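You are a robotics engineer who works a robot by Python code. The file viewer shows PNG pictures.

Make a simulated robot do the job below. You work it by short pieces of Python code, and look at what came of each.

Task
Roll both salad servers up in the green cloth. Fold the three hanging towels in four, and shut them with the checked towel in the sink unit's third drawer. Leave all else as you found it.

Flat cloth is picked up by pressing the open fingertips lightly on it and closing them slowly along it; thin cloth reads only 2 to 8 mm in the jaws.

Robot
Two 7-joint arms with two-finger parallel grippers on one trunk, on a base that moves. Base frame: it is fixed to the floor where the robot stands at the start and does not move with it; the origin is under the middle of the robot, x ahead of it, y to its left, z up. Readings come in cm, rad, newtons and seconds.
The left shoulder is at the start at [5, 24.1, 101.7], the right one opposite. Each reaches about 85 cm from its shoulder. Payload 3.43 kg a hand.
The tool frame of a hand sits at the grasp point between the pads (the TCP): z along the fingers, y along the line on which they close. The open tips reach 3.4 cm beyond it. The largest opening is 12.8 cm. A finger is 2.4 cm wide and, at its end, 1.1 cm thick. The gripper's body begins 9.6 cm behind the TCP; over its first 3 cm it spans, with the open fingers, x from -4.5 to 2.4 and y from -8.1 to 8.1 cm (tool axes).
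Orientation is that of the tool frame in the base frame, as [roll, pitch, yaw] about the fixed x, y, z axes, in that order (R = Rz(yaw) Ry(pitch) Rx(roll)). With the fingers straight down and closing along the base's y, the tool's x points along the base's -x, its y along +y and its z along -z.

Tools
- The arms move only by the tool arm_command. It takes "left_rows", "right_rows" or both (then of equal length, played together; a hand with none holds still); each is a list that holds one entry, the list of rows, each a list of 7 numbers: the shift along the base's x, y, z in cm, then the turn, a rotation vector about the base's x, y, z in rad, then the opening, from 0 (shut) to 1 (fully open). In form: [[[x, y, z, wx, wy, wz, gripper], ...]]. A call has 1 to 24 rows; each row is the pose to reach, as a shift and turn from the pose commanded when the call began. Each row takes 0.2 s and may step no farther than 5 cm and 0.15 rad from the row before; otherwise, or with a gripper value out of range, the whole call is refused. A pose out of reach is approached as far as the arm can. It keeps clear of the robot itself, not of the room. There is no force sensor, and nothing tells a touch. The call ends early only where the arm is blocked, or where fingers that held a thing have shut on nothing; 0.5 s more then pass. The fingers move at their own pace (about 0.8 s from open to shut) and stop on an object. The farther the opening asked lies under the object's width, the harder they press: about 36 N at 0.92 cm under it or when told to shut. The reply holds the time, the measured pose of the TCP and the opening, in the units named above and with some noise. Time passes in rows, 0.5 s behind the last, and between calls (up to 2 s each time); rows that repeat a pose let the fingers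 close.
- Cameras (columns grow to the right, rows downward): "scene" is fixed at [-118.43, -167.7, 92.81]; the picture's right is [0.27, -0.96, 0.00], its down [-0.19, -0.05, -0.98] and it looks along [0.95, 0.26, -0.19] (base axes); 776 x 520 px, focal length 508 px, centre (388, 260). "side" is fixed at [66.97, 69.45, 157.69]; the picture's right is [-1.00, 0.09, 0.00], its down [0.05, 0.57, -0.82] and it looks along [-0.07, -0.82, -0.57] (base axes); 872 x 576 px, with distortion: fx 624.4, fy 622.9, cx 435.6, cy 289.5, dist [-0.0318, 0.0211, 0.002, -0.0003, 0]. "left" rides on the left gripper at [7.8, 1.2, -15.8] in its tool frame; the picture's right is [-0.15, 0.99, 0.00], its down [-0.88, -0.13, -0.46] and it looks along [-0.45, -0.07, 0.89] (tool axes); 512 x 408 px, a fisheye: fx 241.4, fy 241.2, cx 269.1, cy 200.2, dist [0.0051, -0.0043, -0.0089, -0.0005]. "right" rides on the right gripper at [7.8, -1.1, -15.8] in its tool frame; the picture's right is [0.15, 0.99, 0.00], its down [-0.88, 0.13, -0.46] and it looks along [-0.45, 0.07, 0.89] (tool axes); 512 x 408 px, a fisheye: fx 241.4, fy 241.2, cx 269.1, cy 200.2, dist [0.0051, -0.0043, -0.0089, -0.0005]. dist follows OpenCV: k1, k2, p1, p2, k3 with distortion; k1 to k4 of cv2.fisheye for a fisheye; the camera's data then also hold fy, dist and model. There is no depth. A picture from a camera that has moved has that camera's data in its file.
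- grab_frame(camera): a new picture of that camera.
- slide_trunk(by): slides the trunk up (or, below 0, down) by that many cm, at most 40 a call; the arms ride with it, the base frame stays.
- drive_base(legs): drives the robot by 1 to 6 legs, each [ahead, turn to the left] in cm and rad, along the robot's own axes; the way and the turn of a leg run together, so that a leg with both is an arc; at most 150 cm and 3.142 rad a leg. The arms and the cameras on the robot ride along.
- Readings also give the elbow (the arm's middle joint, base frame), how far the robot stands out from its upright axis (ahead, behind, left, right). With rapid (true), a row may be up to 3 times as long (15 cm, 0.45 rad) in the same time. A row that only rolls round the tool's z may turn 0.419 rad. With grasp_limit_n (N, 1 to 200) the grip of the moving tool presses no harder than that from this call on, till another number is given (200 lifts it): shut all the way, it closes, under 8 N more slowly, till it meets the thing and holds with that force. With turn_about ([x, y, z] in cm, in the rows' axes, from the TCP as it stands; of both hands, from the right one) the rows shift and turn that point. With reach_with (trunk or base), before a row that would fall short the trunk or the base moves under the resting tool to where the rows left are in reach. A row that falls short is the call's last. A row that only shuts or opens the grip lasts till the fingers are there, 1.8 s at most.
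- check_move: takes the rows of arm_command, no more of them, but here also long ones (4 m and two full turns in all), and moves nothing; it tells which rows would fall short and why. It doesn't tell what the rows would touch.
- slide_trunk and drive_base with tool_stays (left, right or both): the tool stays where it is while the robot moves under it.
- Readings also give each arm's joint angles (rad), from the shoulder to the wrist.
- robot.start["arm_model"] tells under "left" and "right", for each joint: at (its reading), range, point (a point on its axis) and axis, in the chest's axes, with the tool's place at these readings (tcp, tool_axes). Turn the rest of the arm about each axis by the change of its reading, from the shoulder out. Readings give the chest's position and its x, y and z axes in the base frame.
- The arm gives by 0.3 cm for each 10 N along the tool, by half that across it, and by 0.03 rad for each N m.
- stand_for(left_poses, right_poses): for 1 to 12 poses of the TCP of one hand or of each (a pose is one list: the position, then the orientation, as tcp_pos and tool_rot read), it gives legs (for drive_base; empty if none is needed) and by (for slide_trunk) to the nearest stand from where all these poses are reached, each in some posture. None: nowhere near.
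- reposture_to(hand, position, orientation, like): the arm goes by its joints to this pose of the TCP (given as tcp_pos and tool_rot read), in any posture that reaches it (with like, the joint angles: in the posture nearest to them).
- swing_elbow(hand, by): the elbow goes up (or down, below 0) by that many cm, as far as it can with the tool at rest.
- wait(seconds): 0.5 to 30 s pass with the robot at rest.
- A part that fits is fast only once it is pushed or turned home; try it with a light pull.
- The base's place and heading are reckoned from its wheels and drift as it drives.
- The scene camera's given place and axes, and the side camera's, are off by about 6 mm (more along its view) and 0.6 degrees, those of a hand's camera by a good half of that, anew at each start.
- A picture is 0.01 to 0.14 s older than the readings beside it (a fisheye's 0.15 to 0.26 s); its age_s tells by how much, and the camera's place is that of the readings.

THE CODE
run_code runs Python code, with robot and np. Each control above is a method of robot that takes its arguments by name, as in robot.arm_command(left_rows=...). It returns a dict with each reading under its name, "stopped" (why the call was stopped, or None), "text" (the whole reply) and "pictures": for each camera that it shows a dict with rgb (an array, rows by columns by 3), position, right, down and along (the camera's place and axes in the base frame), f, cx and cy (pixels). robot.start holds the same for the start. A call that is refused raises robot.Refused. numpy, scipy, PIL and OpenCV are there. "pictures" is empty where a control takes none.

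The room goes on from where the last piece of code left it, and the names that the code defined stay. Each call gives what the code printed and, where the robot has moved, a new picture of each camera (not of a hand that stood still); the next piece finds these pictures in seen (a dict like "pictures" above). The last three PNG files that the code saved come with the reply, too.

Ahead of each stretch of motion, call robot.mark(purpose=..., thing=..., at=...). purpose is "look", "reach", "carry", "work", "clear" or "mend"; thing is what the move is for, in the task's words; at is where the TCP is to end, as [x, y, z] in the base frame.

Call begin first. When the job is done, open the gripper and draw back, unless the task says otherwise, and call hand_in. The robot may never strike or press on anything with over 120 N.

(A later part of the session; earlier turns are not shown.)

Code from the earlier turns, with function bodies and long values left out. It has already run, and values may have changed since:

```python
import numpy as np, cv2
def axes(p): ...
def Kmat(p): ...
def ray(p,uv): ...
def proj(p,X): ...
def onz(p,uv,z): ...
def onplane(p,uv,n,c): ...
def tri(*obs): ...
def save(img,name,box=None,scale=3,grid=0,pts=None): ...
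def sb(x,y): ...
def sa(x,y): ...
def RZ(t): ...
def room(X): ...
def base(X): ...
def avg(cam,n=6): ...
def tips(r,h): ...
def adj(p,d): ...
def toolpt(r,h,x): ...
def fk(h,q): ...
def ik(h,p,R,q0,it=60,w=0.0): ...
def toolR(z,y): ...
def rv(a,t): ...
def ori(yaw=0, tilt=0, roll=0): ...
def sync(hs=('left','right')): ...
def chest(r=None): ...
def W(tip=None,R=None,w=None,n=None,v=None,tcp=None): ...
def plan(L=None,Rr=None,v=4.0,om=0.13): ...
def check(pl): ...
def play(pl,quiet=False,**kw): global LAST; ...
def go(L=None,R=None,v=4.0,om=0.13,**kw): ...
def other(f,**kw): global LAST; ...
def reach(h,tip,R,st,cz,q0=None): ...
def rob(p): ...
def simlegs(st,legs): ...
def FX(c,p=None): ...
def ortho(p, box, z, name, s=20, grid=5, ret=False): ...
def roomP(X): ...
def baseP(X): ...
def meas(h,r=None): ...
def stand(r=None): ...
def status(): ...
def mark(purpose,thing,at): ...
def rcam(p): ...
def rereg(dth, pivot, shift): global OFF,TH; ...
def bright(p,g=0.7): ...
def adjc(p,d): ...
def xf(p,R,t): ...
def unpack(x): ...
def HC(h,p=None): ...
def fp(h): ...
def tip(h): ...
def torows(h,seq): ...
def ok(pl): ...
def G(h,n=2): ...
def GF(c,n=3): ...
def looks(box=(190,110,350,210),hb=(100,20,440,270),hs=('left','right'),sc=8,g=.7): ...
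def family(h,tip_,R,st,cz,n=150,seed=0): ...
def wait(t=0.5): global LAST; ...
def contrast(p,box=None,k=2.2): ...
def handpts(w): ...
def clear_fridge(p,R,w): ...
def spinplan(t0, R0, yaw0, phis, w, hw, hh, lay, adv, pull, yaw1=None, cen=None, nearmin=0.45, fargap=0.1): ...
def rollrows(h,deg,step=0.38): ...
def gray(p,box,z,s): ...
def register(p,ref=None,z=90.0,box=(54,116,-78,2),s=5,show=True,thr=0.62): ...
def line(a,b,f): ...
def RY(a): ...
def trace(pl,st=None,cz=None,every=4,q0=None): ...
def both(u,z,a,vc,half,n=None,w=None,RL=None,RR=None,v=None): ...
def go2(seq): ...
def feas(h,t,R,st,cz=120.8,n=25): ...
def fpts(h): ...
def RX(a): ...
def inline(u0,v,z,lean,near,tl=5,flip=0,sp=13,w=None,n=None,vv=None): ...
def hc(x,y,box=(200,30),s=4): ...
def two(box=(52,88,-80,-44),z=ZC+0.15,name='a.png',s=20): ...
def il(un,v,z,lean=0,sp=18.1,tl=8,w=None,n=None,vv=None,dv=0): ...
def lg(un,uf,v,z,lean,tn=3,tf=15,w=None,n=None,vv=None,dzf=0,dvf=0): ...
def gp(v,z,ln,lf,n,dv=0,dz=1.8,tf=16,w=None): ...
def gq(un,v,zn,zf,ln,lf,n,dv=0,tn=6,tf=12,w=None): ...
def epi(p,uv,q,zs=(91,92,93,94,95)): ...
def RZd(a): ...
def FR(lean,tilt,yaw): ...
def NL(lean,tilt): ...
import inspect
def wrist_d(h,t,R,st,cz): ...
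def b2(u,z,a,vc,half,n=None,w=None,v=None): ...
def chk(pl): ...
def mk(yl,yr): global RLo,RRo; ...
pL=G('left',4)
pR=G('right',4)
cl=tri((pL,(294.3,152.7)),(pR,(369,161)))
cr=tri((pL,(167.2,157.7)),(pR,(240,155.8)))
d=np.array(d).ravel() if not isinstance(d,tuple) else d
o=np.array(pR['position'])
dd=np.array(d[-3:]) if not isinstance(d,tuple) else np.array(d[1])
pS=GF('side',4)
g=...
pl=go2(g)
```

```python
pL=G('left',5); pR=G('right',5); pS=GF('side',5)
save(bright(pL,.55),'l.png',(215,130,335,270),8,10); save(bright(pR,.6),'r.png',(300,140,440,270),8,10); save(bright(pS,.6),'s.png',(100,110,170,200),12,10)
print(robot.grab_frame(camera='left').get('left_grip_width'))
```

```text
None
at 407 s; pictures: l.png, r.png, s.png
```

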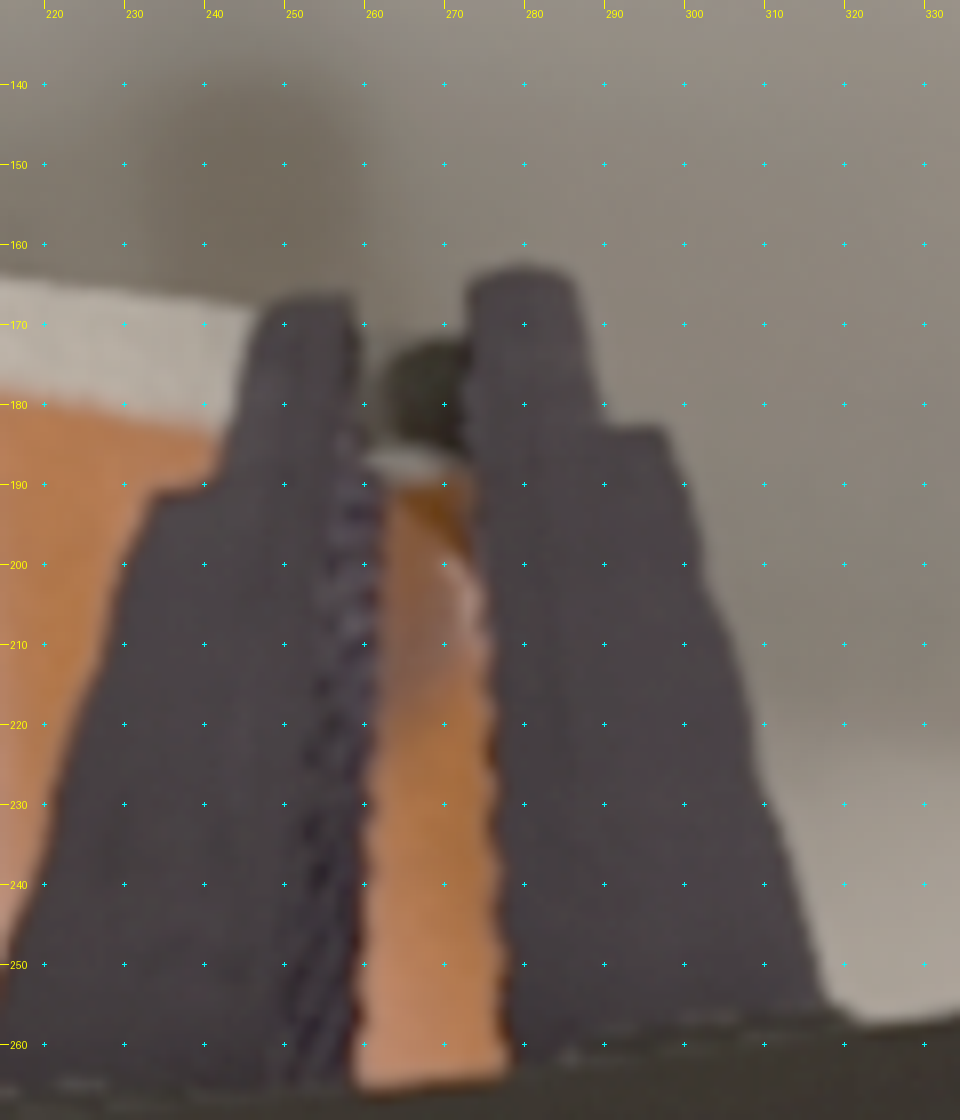

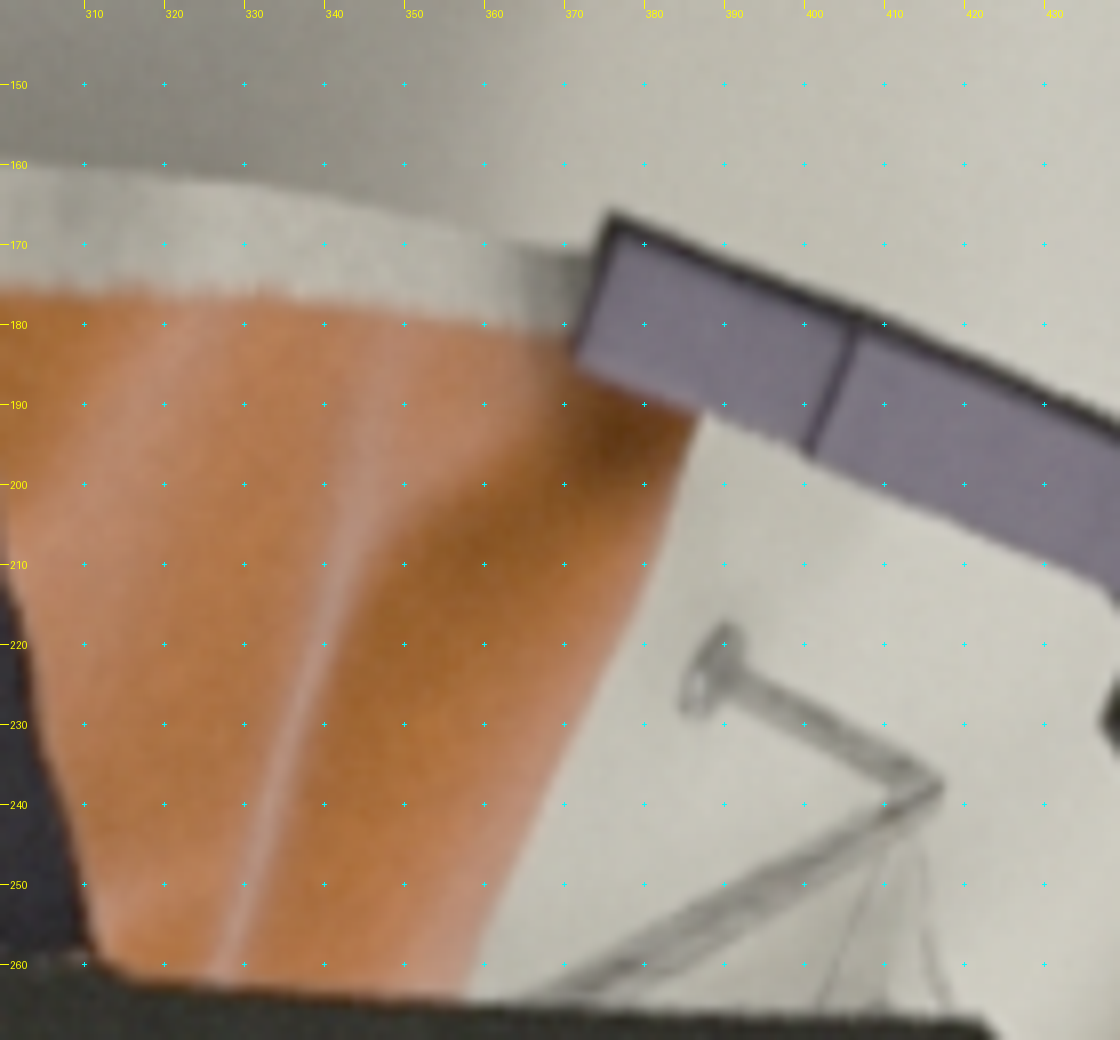

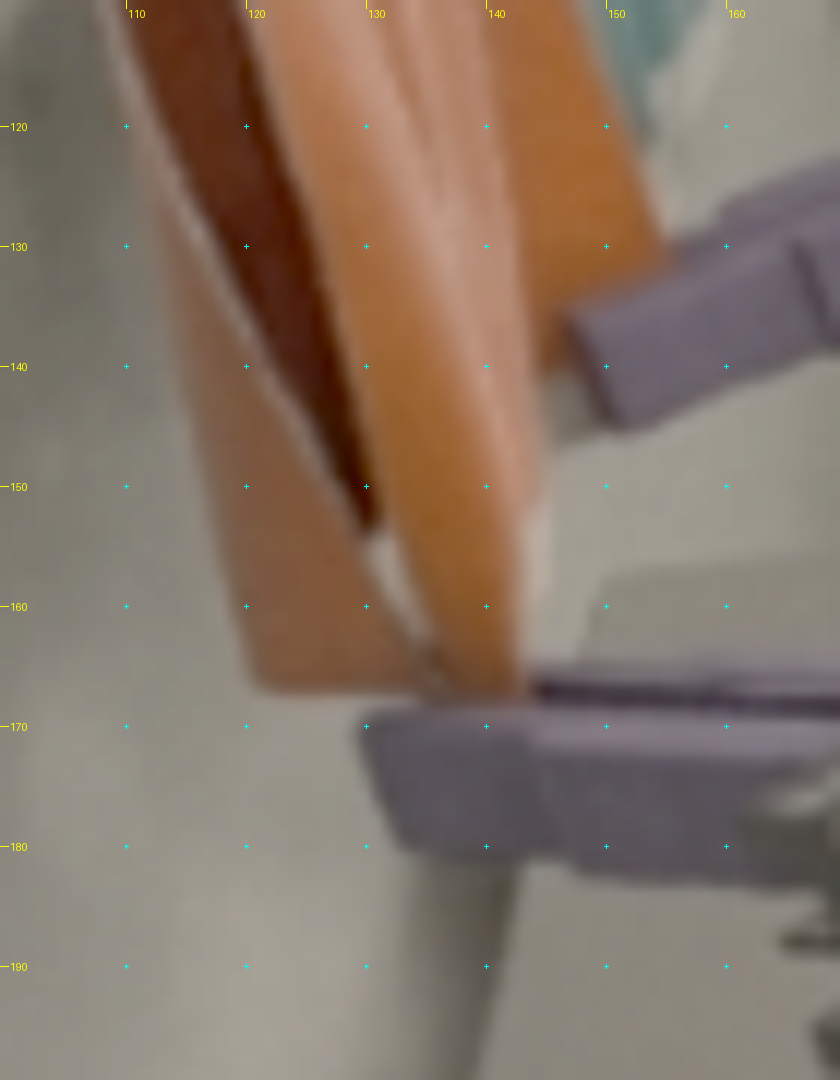

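```python
pl=plan([W(w=4.4,n=3),W((105.6,-71.2,104.55),n=3),W(n=3)],None); check(pl)
p2=plan([W(w=4.4,n=3),W((105.6,-71.2,104.55),n=3),W((106.2,-74.2,104.55),n=3),W((106.9,-73.2,104.55),w=0,n=5)],None); check(p2)
mark('mend','orange towel',(103,-69.2,104.9))
r=play(pl)
pL=G('left',3); pR=G('right',3); pS=GF('side',3)
save(bright(pL,.55),'l.png',(205,130,345,250),8,10); save(bright(pR,.6),'r.png',(300,140,440,270),8,10); save(bright(pS,.6),'s.png',(100,110,170,200),12,10)
```

```text
9 rows: every row is in reach
14 rows: every row is in reach
left tip [105.54 -71.26 104.55] err [-0.06 -0.06  0.  ] rot err [0.0, 0.003, -0.0] w 4.44 q [ 1.26  0.05 -1.41  0.76 -0.58 -0.05  1.84] elbow [ 60. -38. 112.]
right tip [105.49 -92.54 105.21] err [-0.06 -0.03  0.07] rot err [-0.004, 0.003, -0.002] w 0.19 q [ 1.32  0.81 -1.54  0.86  0.16  0.5   1.29] elbow [  54. -107.  115.]
t 409.7 stand [24.97, -62.629, 0.025] chest z 120.69 out [82.0, 28.0, 31.0, 51.0] stopped None
at 410 s; pictures: scene, left, side, l.png, r.png, s.png
```

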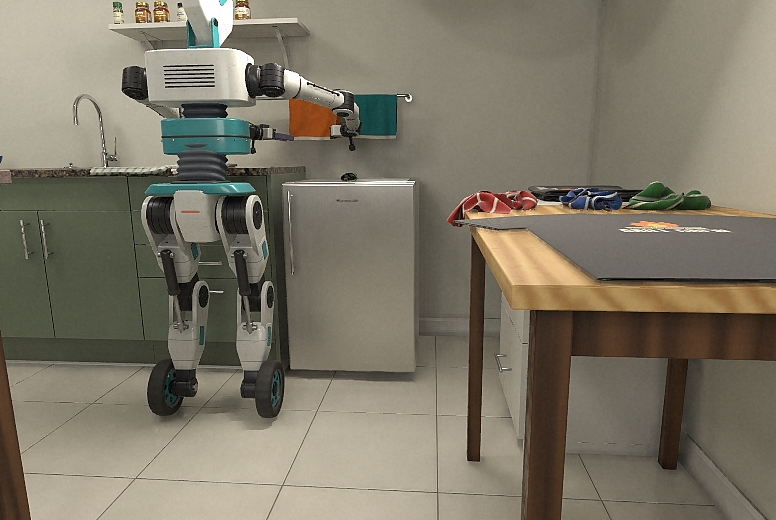

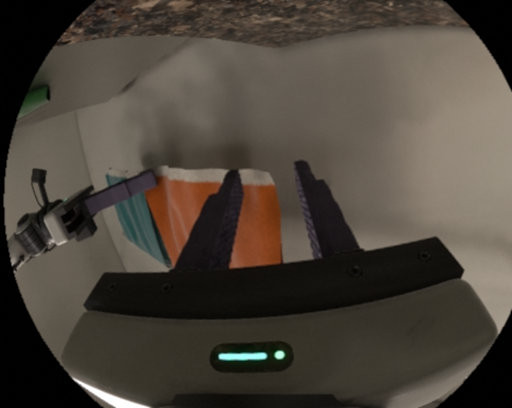

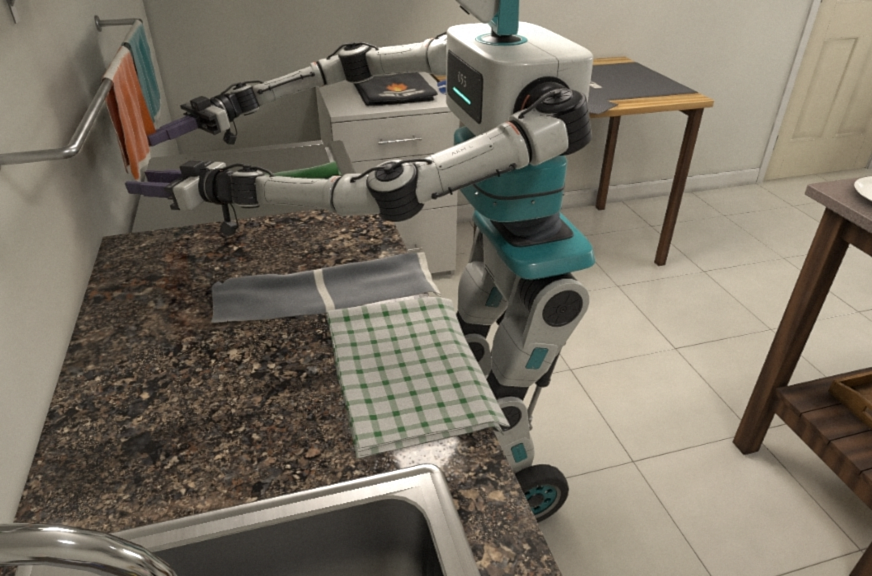

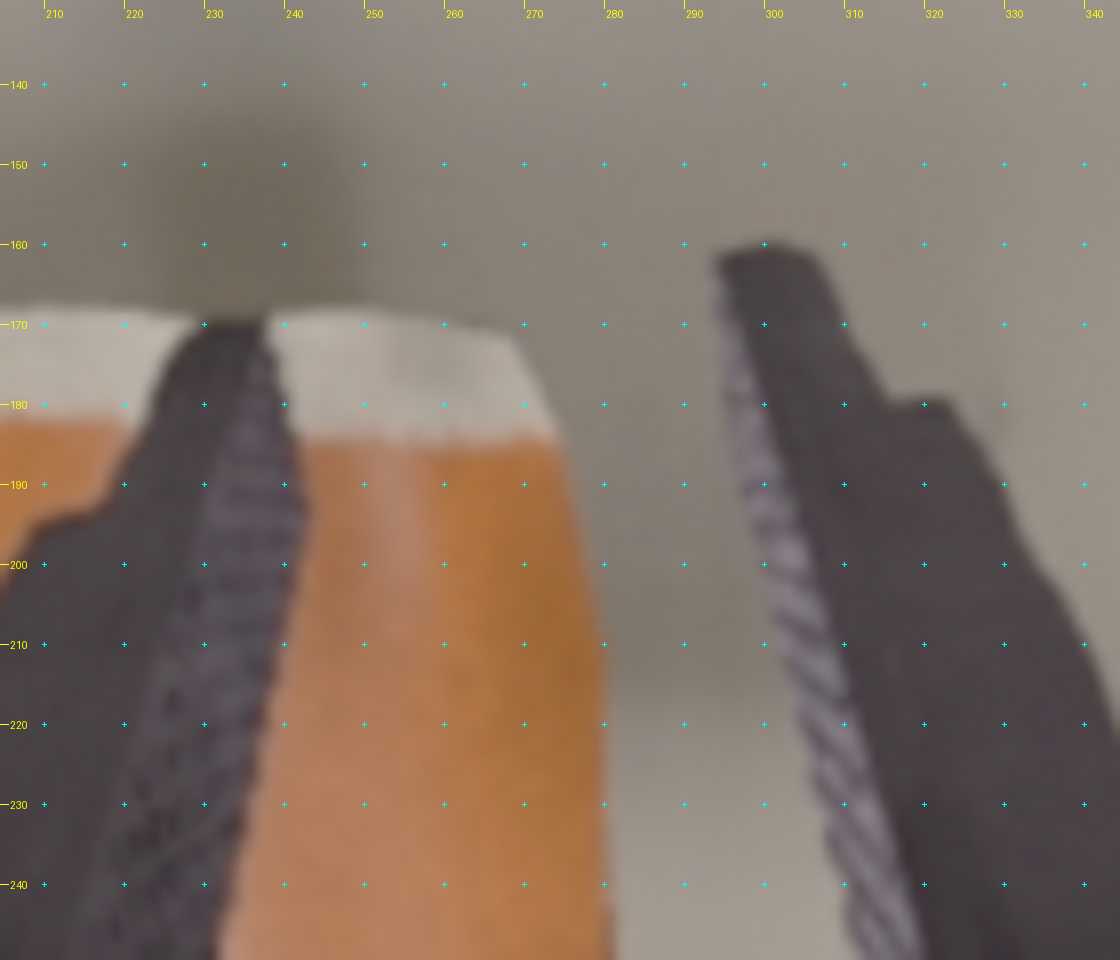

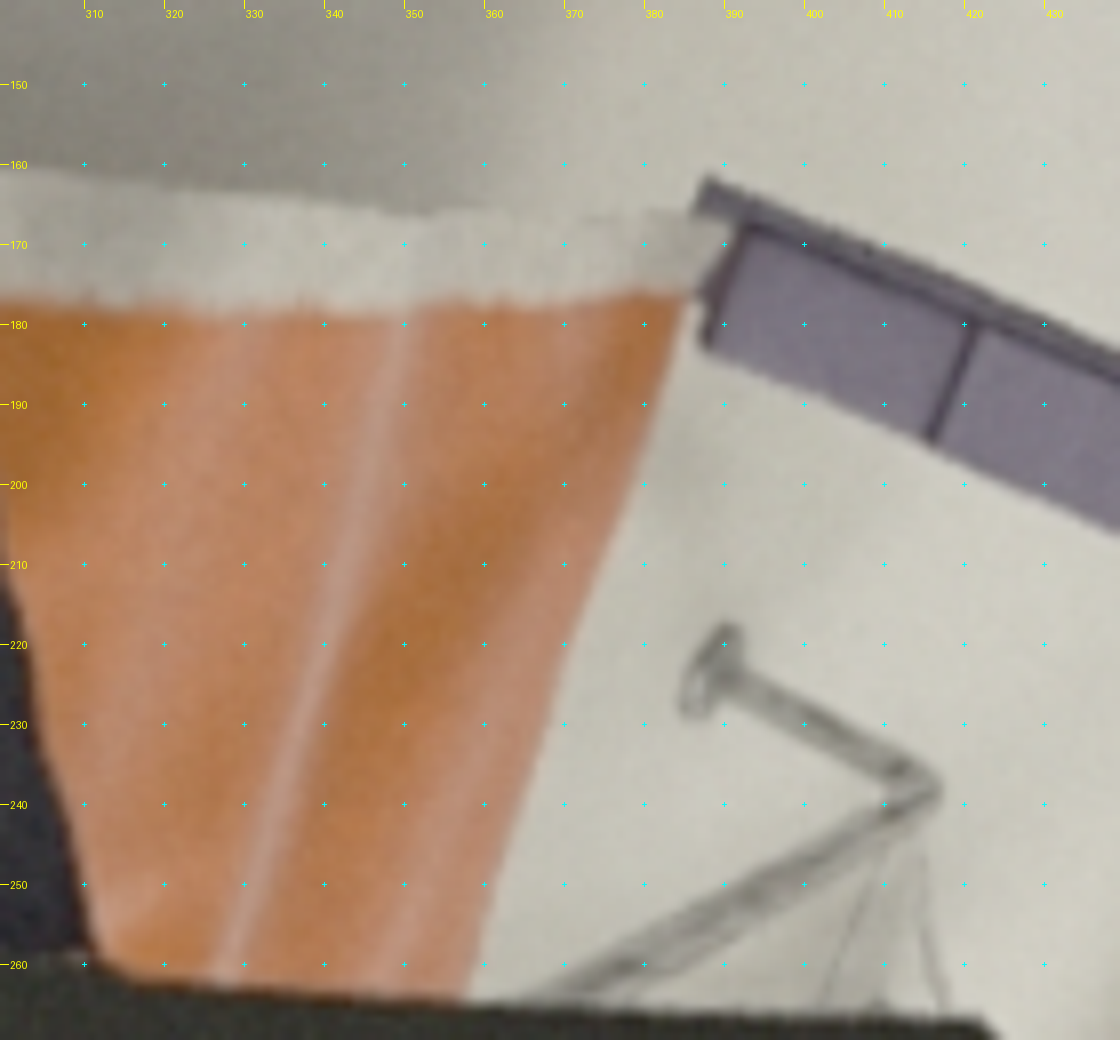

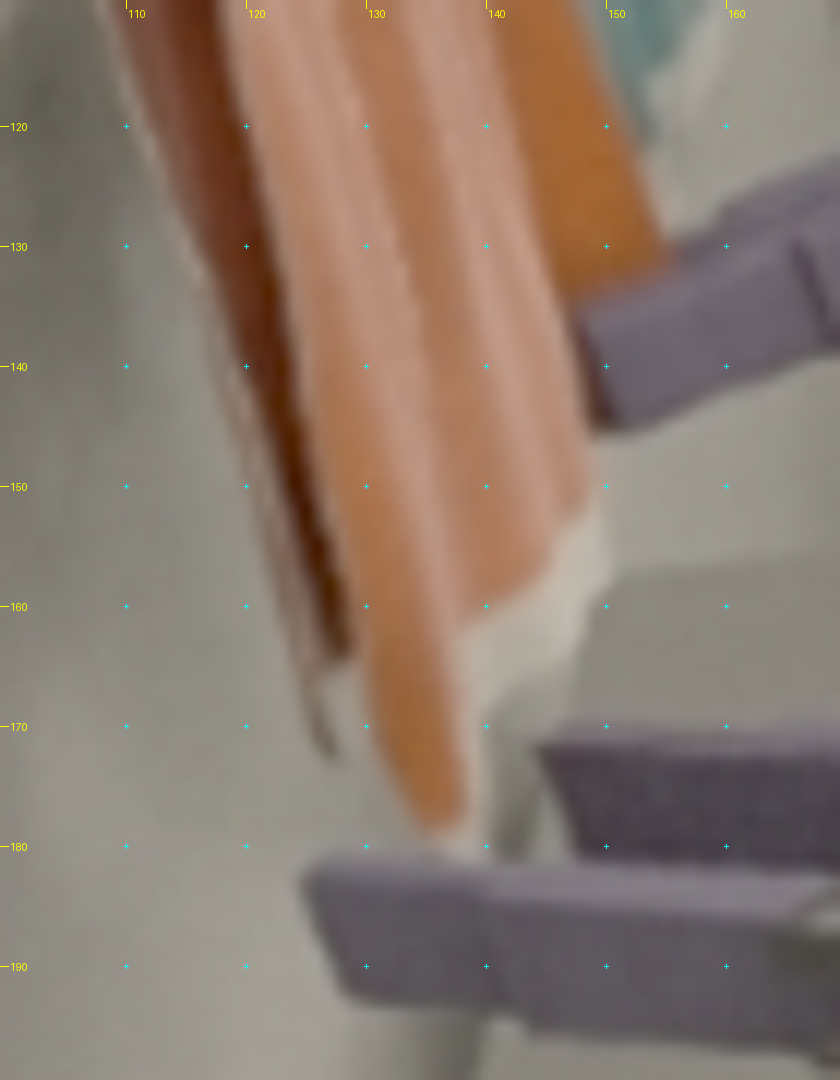

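```python
print('corner',tri((pL,(268.3,171.7)),(pR,(391,167))),'band top',tri((pL,(274,184.3)),(pR,(385,176))),tri((pL,(274,184.3)),(pS,(135.5,179))))
o=np.array(pS['position']); d=np.array(ray(pS,(127.5,173))).ravel()
for v in (-70.5,-71.3,-72): print('back',np.round(o+d*(v-o[1])/d[1],2))
```

```text
corner (array([105.2 , -70.81, 103.92]), [0.07, 0.07]) band top (array([105.81, -70.92, 105.38]), [0.08, 0.08]) (array([105.71, -70.78, 105.21]), [0.05, 0.05])
back [106.83 -70.5  106.73]
back [107.  -71.3 106.4]
back [107.15 -72.   106.12]
at 410 s; pictures: none, as the robot has not moved
```

```python
pl=plan([W((106.3,-73.45,104.6),n=3),W((106.85,-72.7,104.6),w=0,n=5),W(n=2)],None); check(pl)
mark('mend','orange towel',(104.1,-70.7,104.9))
r=play(pl,grasp_limit_n=30)
looks(box=(90,40,250,220),hb=(120,60,420,270),sc=5)
```

```text
10 rows: every row is in reach
left tip [106.9  -72.76 104.61] err [ 0.06 -0.05  0.02] rot err [0.001, 0.004, -0.003] w 0.19 q [ 1.24 -0.08 -1.23  0.55 -0.66  0.06  1.74] elbow [ 59. -42. 111.]
right tip [105.5  -92.56 105.21] err [-0.05 -0.05  0.07] rot err [-0.004, 0.003, -0.003] w 0.19 q [ 1.32  0.81 -1.54  0.86  0.16  0.5   1.29] elbow [  54. -107.  115.]
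t 412.0 stand [24.97, -62.629, 0.025] chest z 120.69 out [82.0, 28.0, 30.0, 51.0] stopped None
at 413 s; pictures: scene, left, side, h.png, s.png
```

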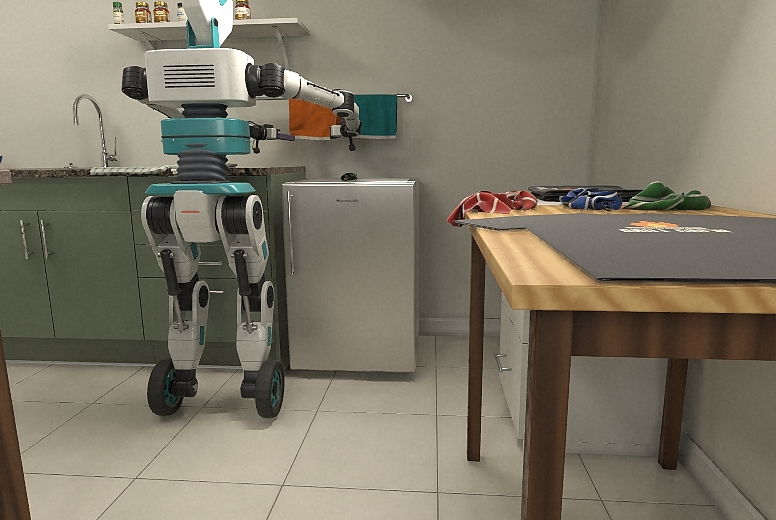

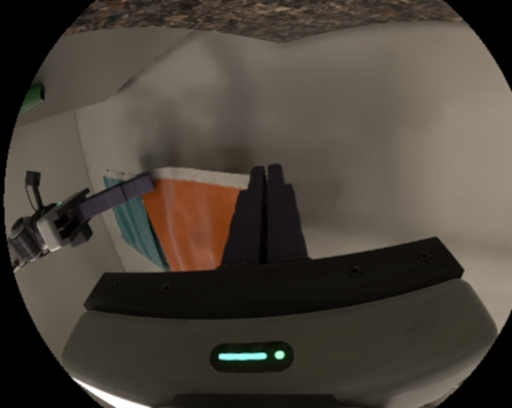

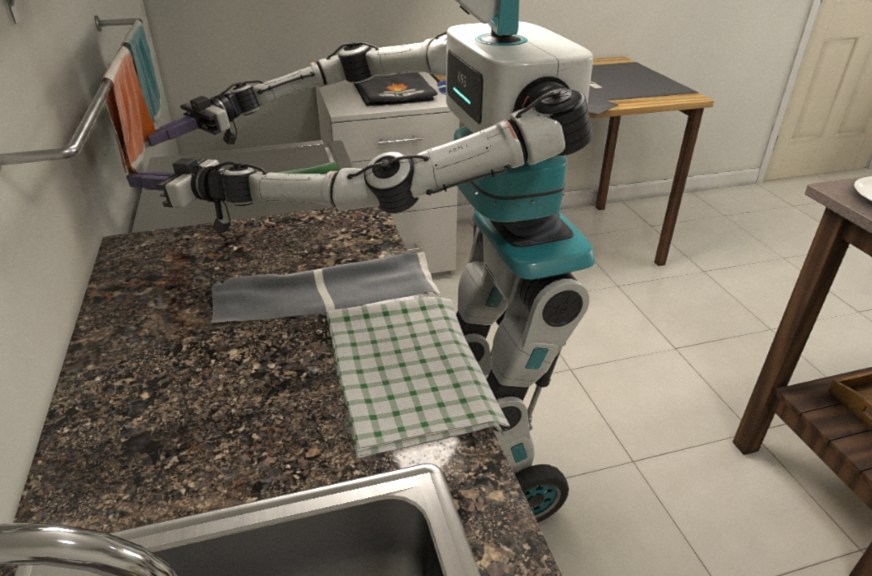

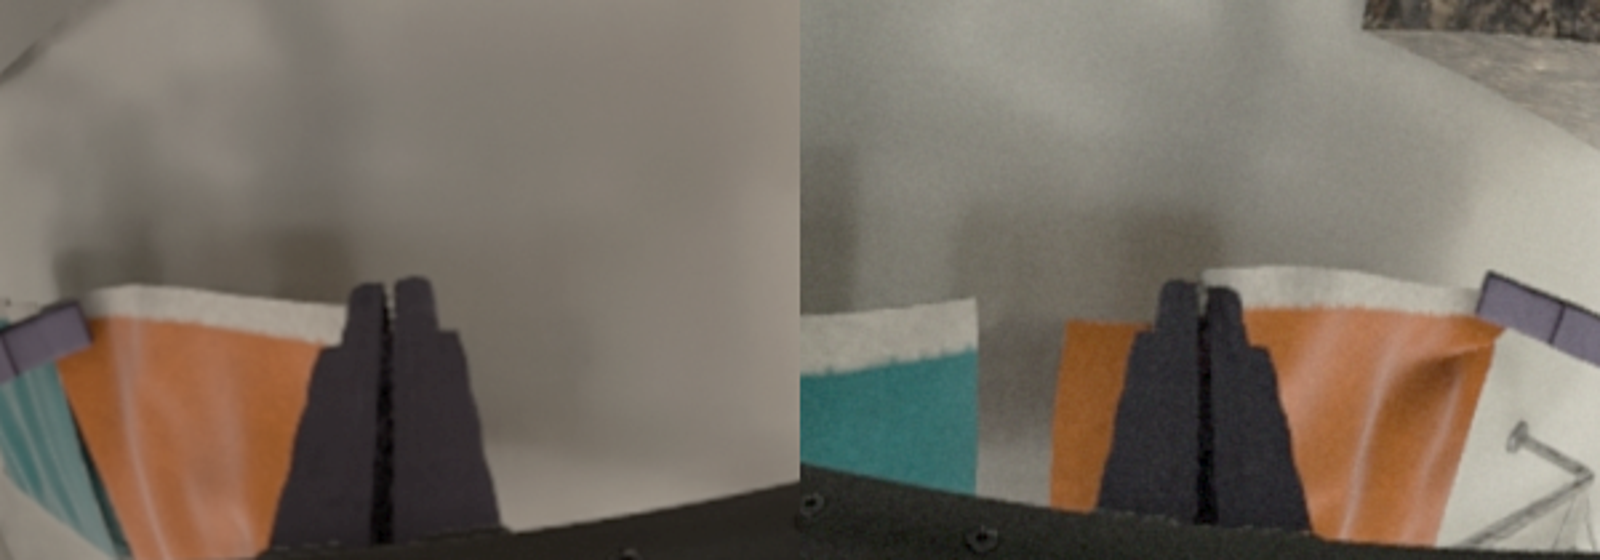

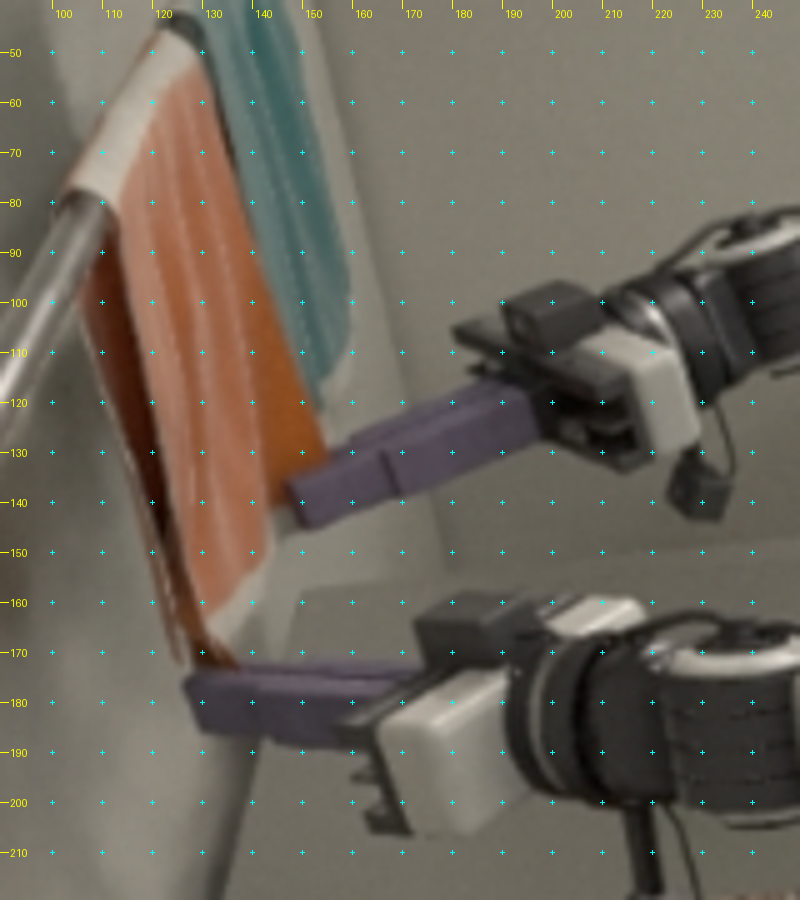

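```python
vc=-82.6; H=9.8
pull=[b2(99,107,10,vc,H,n=4),b2(92,115,22,vc,H,n=4),b2(85,133,35,vc,H,n=7),b2(77,149,35,vc,H,n=7)]
carry=[b2(82,143,42,-71,H,n=5),b2(91,132.5,55,-62.3,H,n=6),(W(n=2),W(n=2))]
lay=[b2(93,128,60,-62.3,H),b2(75,110,75,-62.3,H),b2(55.3,93,90,-62.3,H)]
print(chk(go2(pull+carry+lay)))
pl=go2(pull+carry); print(chk(pl))
```

```text
51 rows: right hand would fall short: row 12, 13, 14, 15, 16, 17, 18, 19, 20, 21, 22, 23, 24 (row 12: joint 1, 3, 7 at its end (1 is at the shoulder); short by 3.8 cm and 0.035 rad; another posture of the arm reaches the last pose
35 rows: right hand would fall short: row 17, 18, 19, 20, 21, 22, 23, 24 (row 17: joint 1, 3, 7 at its end (1 is at the shoulder); short by 3.8 cm and 0.035 rad; another posture of the arm reaches the last pose; with reach_with th
at 413 s; pictures: scene, side
```

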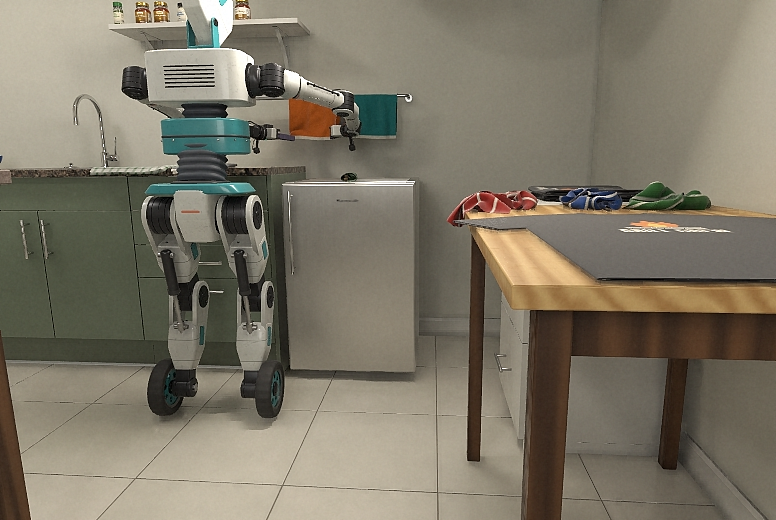

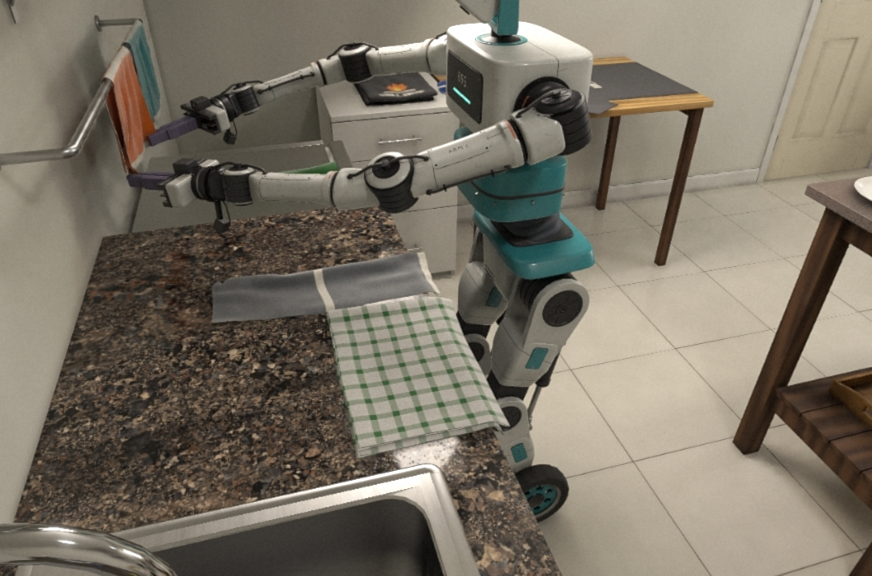

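```python
def b3(u,z,a,vc,half,n=None,yl=36,yr=33,w=None,ar=None,dz=0):
    return W((u,vc+half,z+dz),RY(a)@ori(-yl,84),n=n,w=w),W((u,vc-half,z),RY(a if ar is None else ar)@ori(yr,84),n=n,w=w)
res={}
for name,(y1,a1,y2,a2) in {'a':(18,3,12,15),'b':(12,0,10,12),'c':(22,0,15,10),'d':(8,2,5,18)}.items():
    pull=[b3(99,107,6,vc,H,4,yr=y1,ar=a1),b3(92,115,18,vc,H,4,yr=y2,ar=a2,yl=32),b3(85,133,35,vc,H,7,yr=22,yl=30),b3(77,149,35,vc,H,7,yr=28,yl=30)]
    carry=[b3(82,143,42,-71,H,5,yl=33),b3(91,132.5,55,-62.3,H,6),(W(n=2),W(n=2))]
    lay=[b3(93,128,60,-62.3,H),b3(75,110,75,-62.3,H),b3(55.3,93,90,-62.3,H)]
    print(name,chk(go2(pull+carry+lay)),'|',chk(go2(pull+carry))); res[name]=pull+carry
trace(go2(res['b']),every=4)
```

```text
a 51 rows: every row is in reach | 35 rows: every row is in reach
b 51 rows: every row is in reach | 35 rows: every row is in reach
c 51 rows: every row is in reach | 35 rows: every row is in reach
d 51 rows: every row is in reach | 35 rows: every row is in reach
left
  3 [ 99.  -72.8 107. ] [ 1.61  0.17 -1.94  1.21 -0.16 -0.36  2.06] e 0.0 elb [ 60. -34. 121.] m 0.57
  7 [ 92.  -72.8 115. ] [ 2.14  0.13 -2.21  1.54  0.57 -0.41  2.01] e 0.0 elb [ 56. -35. 136.] m 0.36
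  11 [ 88.  -72.8 125.3] [ 2.48  0.08 -2.24  1.47  1.87 -0.36  1.08] e 0.0 elb [ 49. -37. 144.] m 0.32
  15 [ 83.9 -72.8 135.3] [ 2.5   0.12 -1.95  1.22  2.16 -0.81  0.78] e 0.0 elb [ 49. -36. 145.] m 0.47
  19 [ 79.3 -72.8 144.4] [ 2.6   0.08 -1.85  1.02  2.26 -1.05  0.7 ] e 0.0 elb [ 46. -38. 147.] m 0.36
  23 [ 79.  -68.2 146.6] [ 2.59  0.15 -1.81  0.96  2.31 -1.17  0.6 ] e 0.0 elb [ 46. -35. 147.] m 0.37
  27 [ 83.5 -59.8 141.2] [ 2.45  0.33 -1.82  0.98  2.35 -1.21  0.43] e 0.0 elb [ 49. -30. 143.] m 0.52
  31 [ 89.5 -54.  134.2] [ 2.23  0.29 -1.81  0.66  2.41 -1.37  0.18] e 0.0 elb [ 53. -31. 139.] m 0.45
  34 [ 91.  -52.5 132.5] [ 2.17  0.23 -1.8   0.48  2.43 -1.46  0.1 ] e 0.0 elb [ 55. -32. 138.] m 0.43
right
  3 [ 99.  -92.4 107. ] [ 0.81  0.97 -0.85  1.62  0.11 -0.34  1.06] e 0.0 elb [  46. -111.  109.] m 0.9
  7 [ 92.  -92.4 115. ] [ 1.19  1.21 -1.03  1.94  0.72 -0.74  0.86] e 0.0 elb [  43. -115.  117.] m 0.57
  11 [ 88.  -92.4 125.3] [ 1.56  1.15 -0.95  1.76  1.38 -1.16  0.45] e 0.0 elb [  45. -114.  122.] m 0.75
  15 [ 83.9 -92.4 135.3] [ 1.87  0.95 -0.9   1.4   1.59 -1.59  0.31] e 0.0 elb [  49. -111.  128.] m 0.42
  19 [ 79.3 -92.4 144.4] [ 2.12  0.83 -0.87  1.16  1.62 -1.79  0.27] e 0.0 elb [  49. -108.  133.] m 0.21
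  23 [ 79.  -87.8 146.6] [ 2.17  0.7  -0.88  1.04  1.64 -1.82  0.32] e 0.0 elb [  51. -105.  136.] m 0.19
  27 [ 83.5 -79.4 141.2] [ 2.04  0.57 -0.91  1.04  1.65 -1.71  0.41] e 0.0 elb [  54. -102.  134.] m 0.3
  31 [ 89.5 -73.6 134.2] [ 1.97  0.37 -0.98  0.77  1.62 -1.65  0.35] e 0.0 elb [ 58. -96. 133.] m 0.36
  34 [ 91.  -72.1 132.5] [ 1.97  0.29 -1.    0.64  1.61 -1.63  0.3 ] e 0.0 elb [ 58. -93. 133.] m 0.37
at 413 s; pictures: scene, side
```

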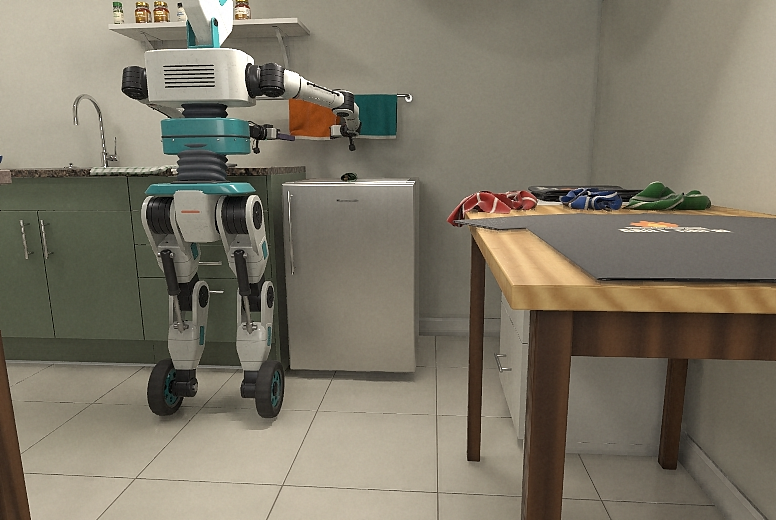

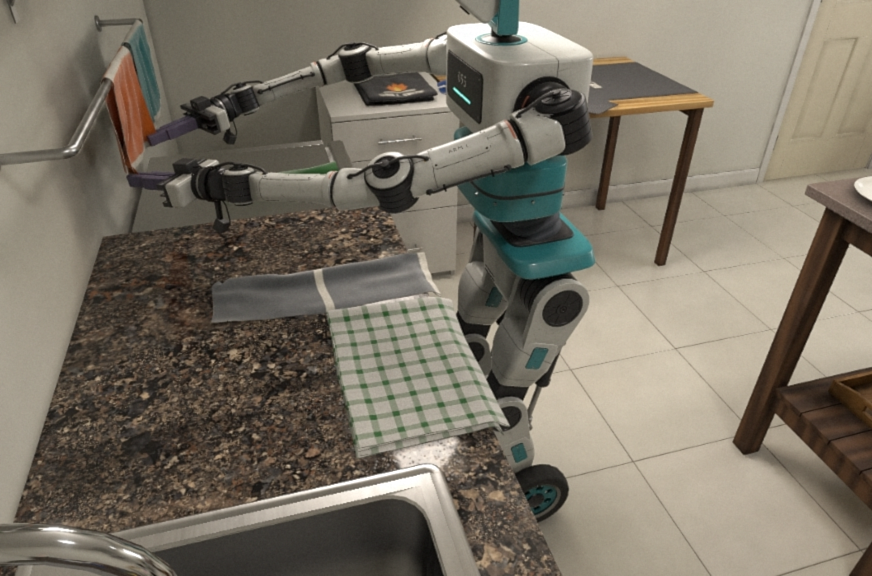

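```python
pl=go2(res['a'])
mark('carry','orange towel',(89.7,-50.5,135))
r=play(pl)
save(bright(GF('side'),.8),'s.png',(100,0,400,300),4,10)
looks(box=None)
```

```text
left tip [ 91.01 -52.54 132.44] err [ 0.01 -0.05 -0.05] rot err [0.005, 0.001, 0.002] w 0.19 q [ 2.15  0.28 -1.7   0.56  2.32 -1.45  0.14] elbow [ 55. -31. 137.]
right tip [ 91.03 -72.13 132.47] err [ 0.03 -0.02 -0.03] rot err [-0.004, -0.002, 0.001] w 0.19 q [ 2.04  0.35 -1.27  0.7   1.86 -1.54  0.32] elbow [ 57. -95. 135.]
t 420.9 stand [24.972, -62.619, 0.025] chest z 120.82 out [67.0, 28.0, 37.0, 39.0] stopped None
at 424 s; pictures: scene, right, left, side, s.png, h.png
```

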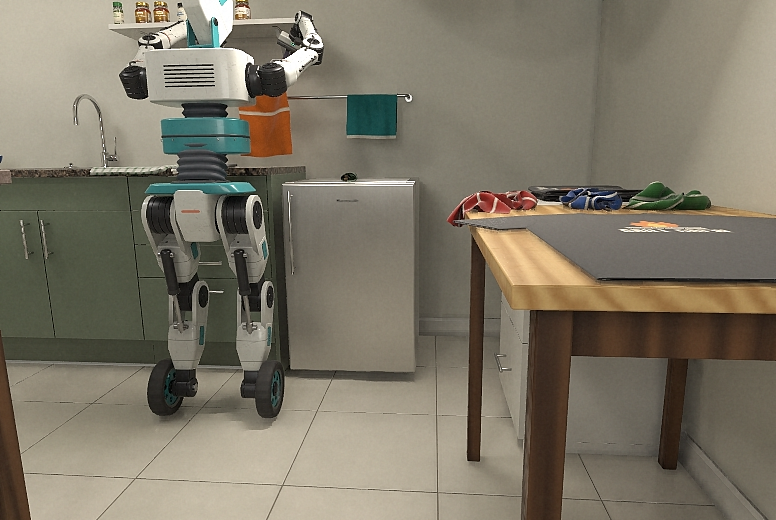

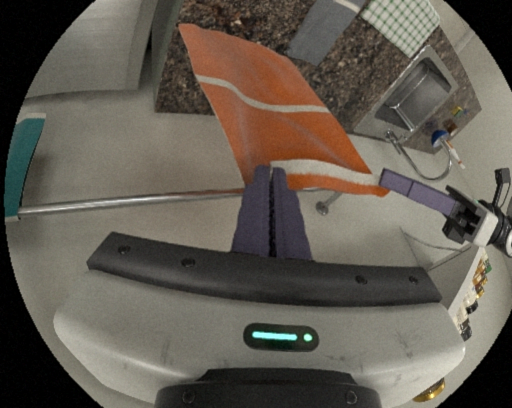

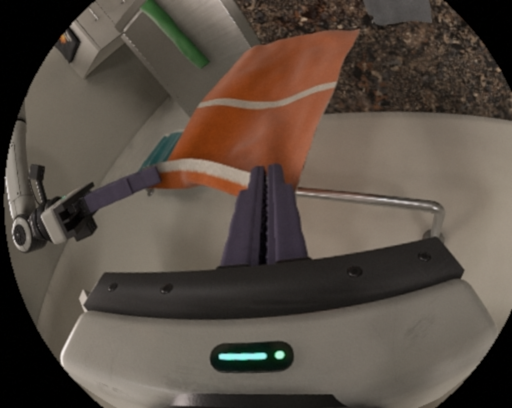

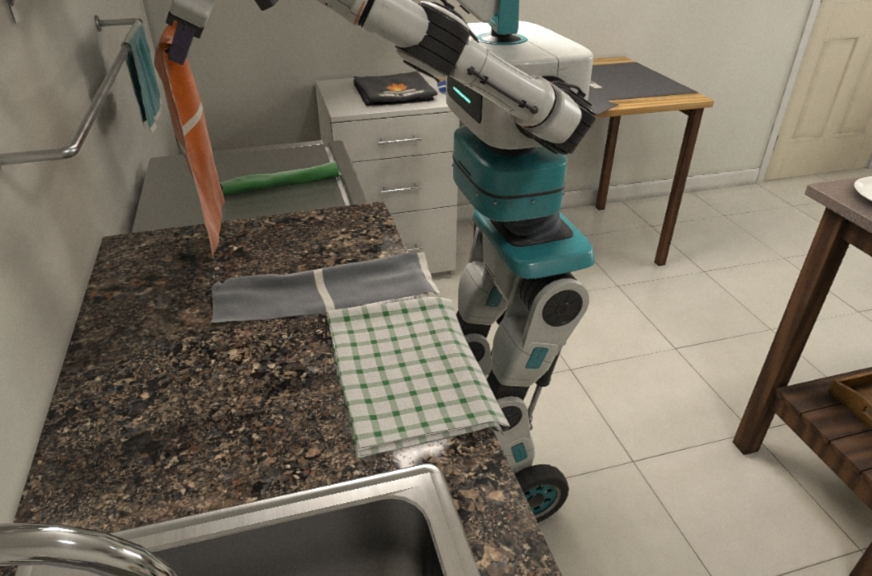

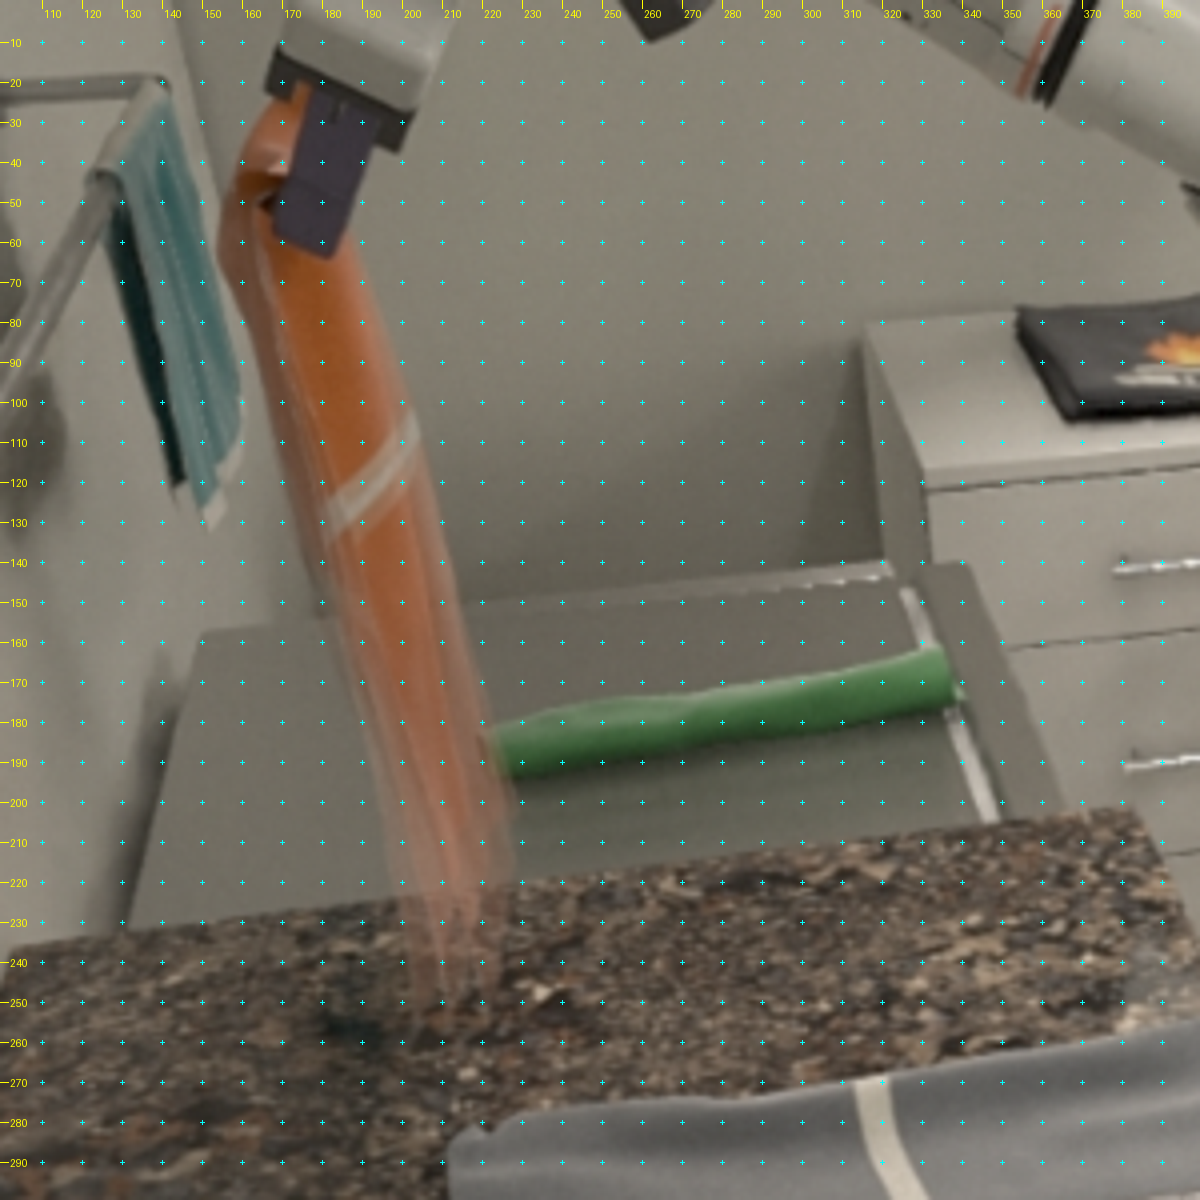

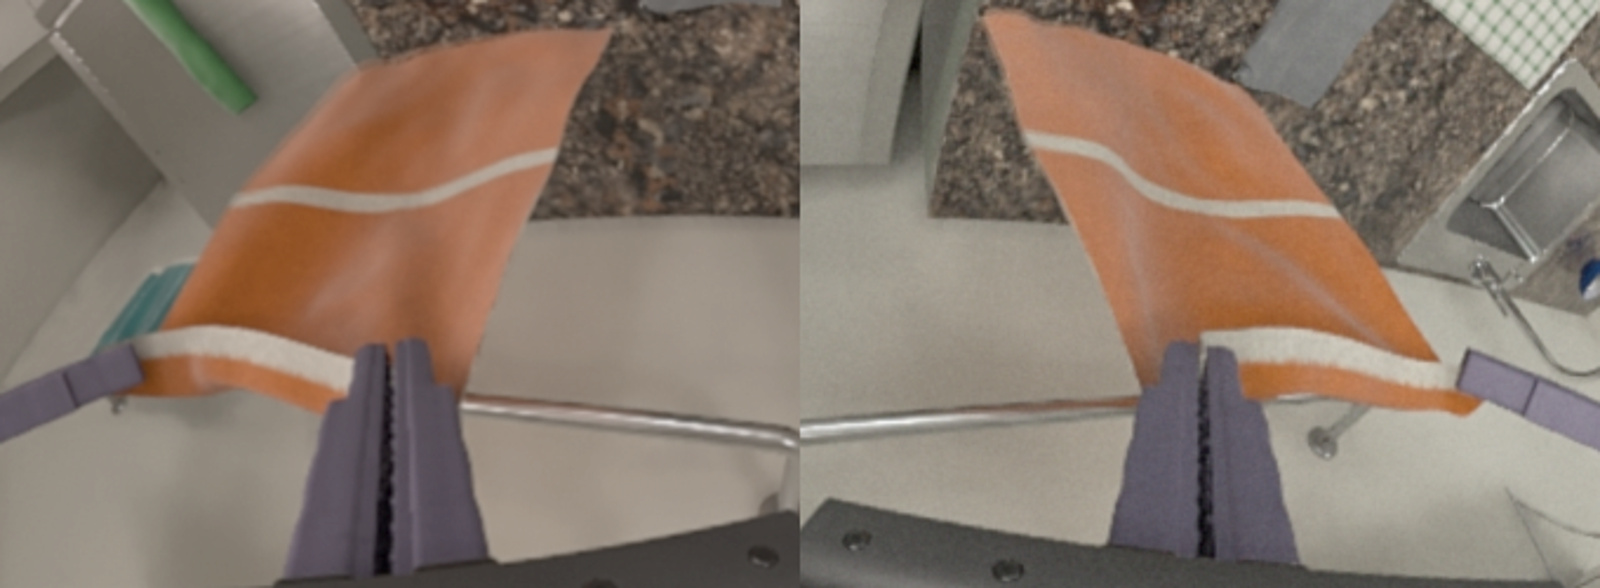

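```python
pL=G('left',3); pR=G('right',3); pC=GF('scene',3)
save(bright(pL,.7),'l.png',(220,10,380,120),8,10); save(bright(pR,.7),'r.png',(160,5,320,115),8,10)
```

```text
at 424 s; pictures: l.png, r.png
```

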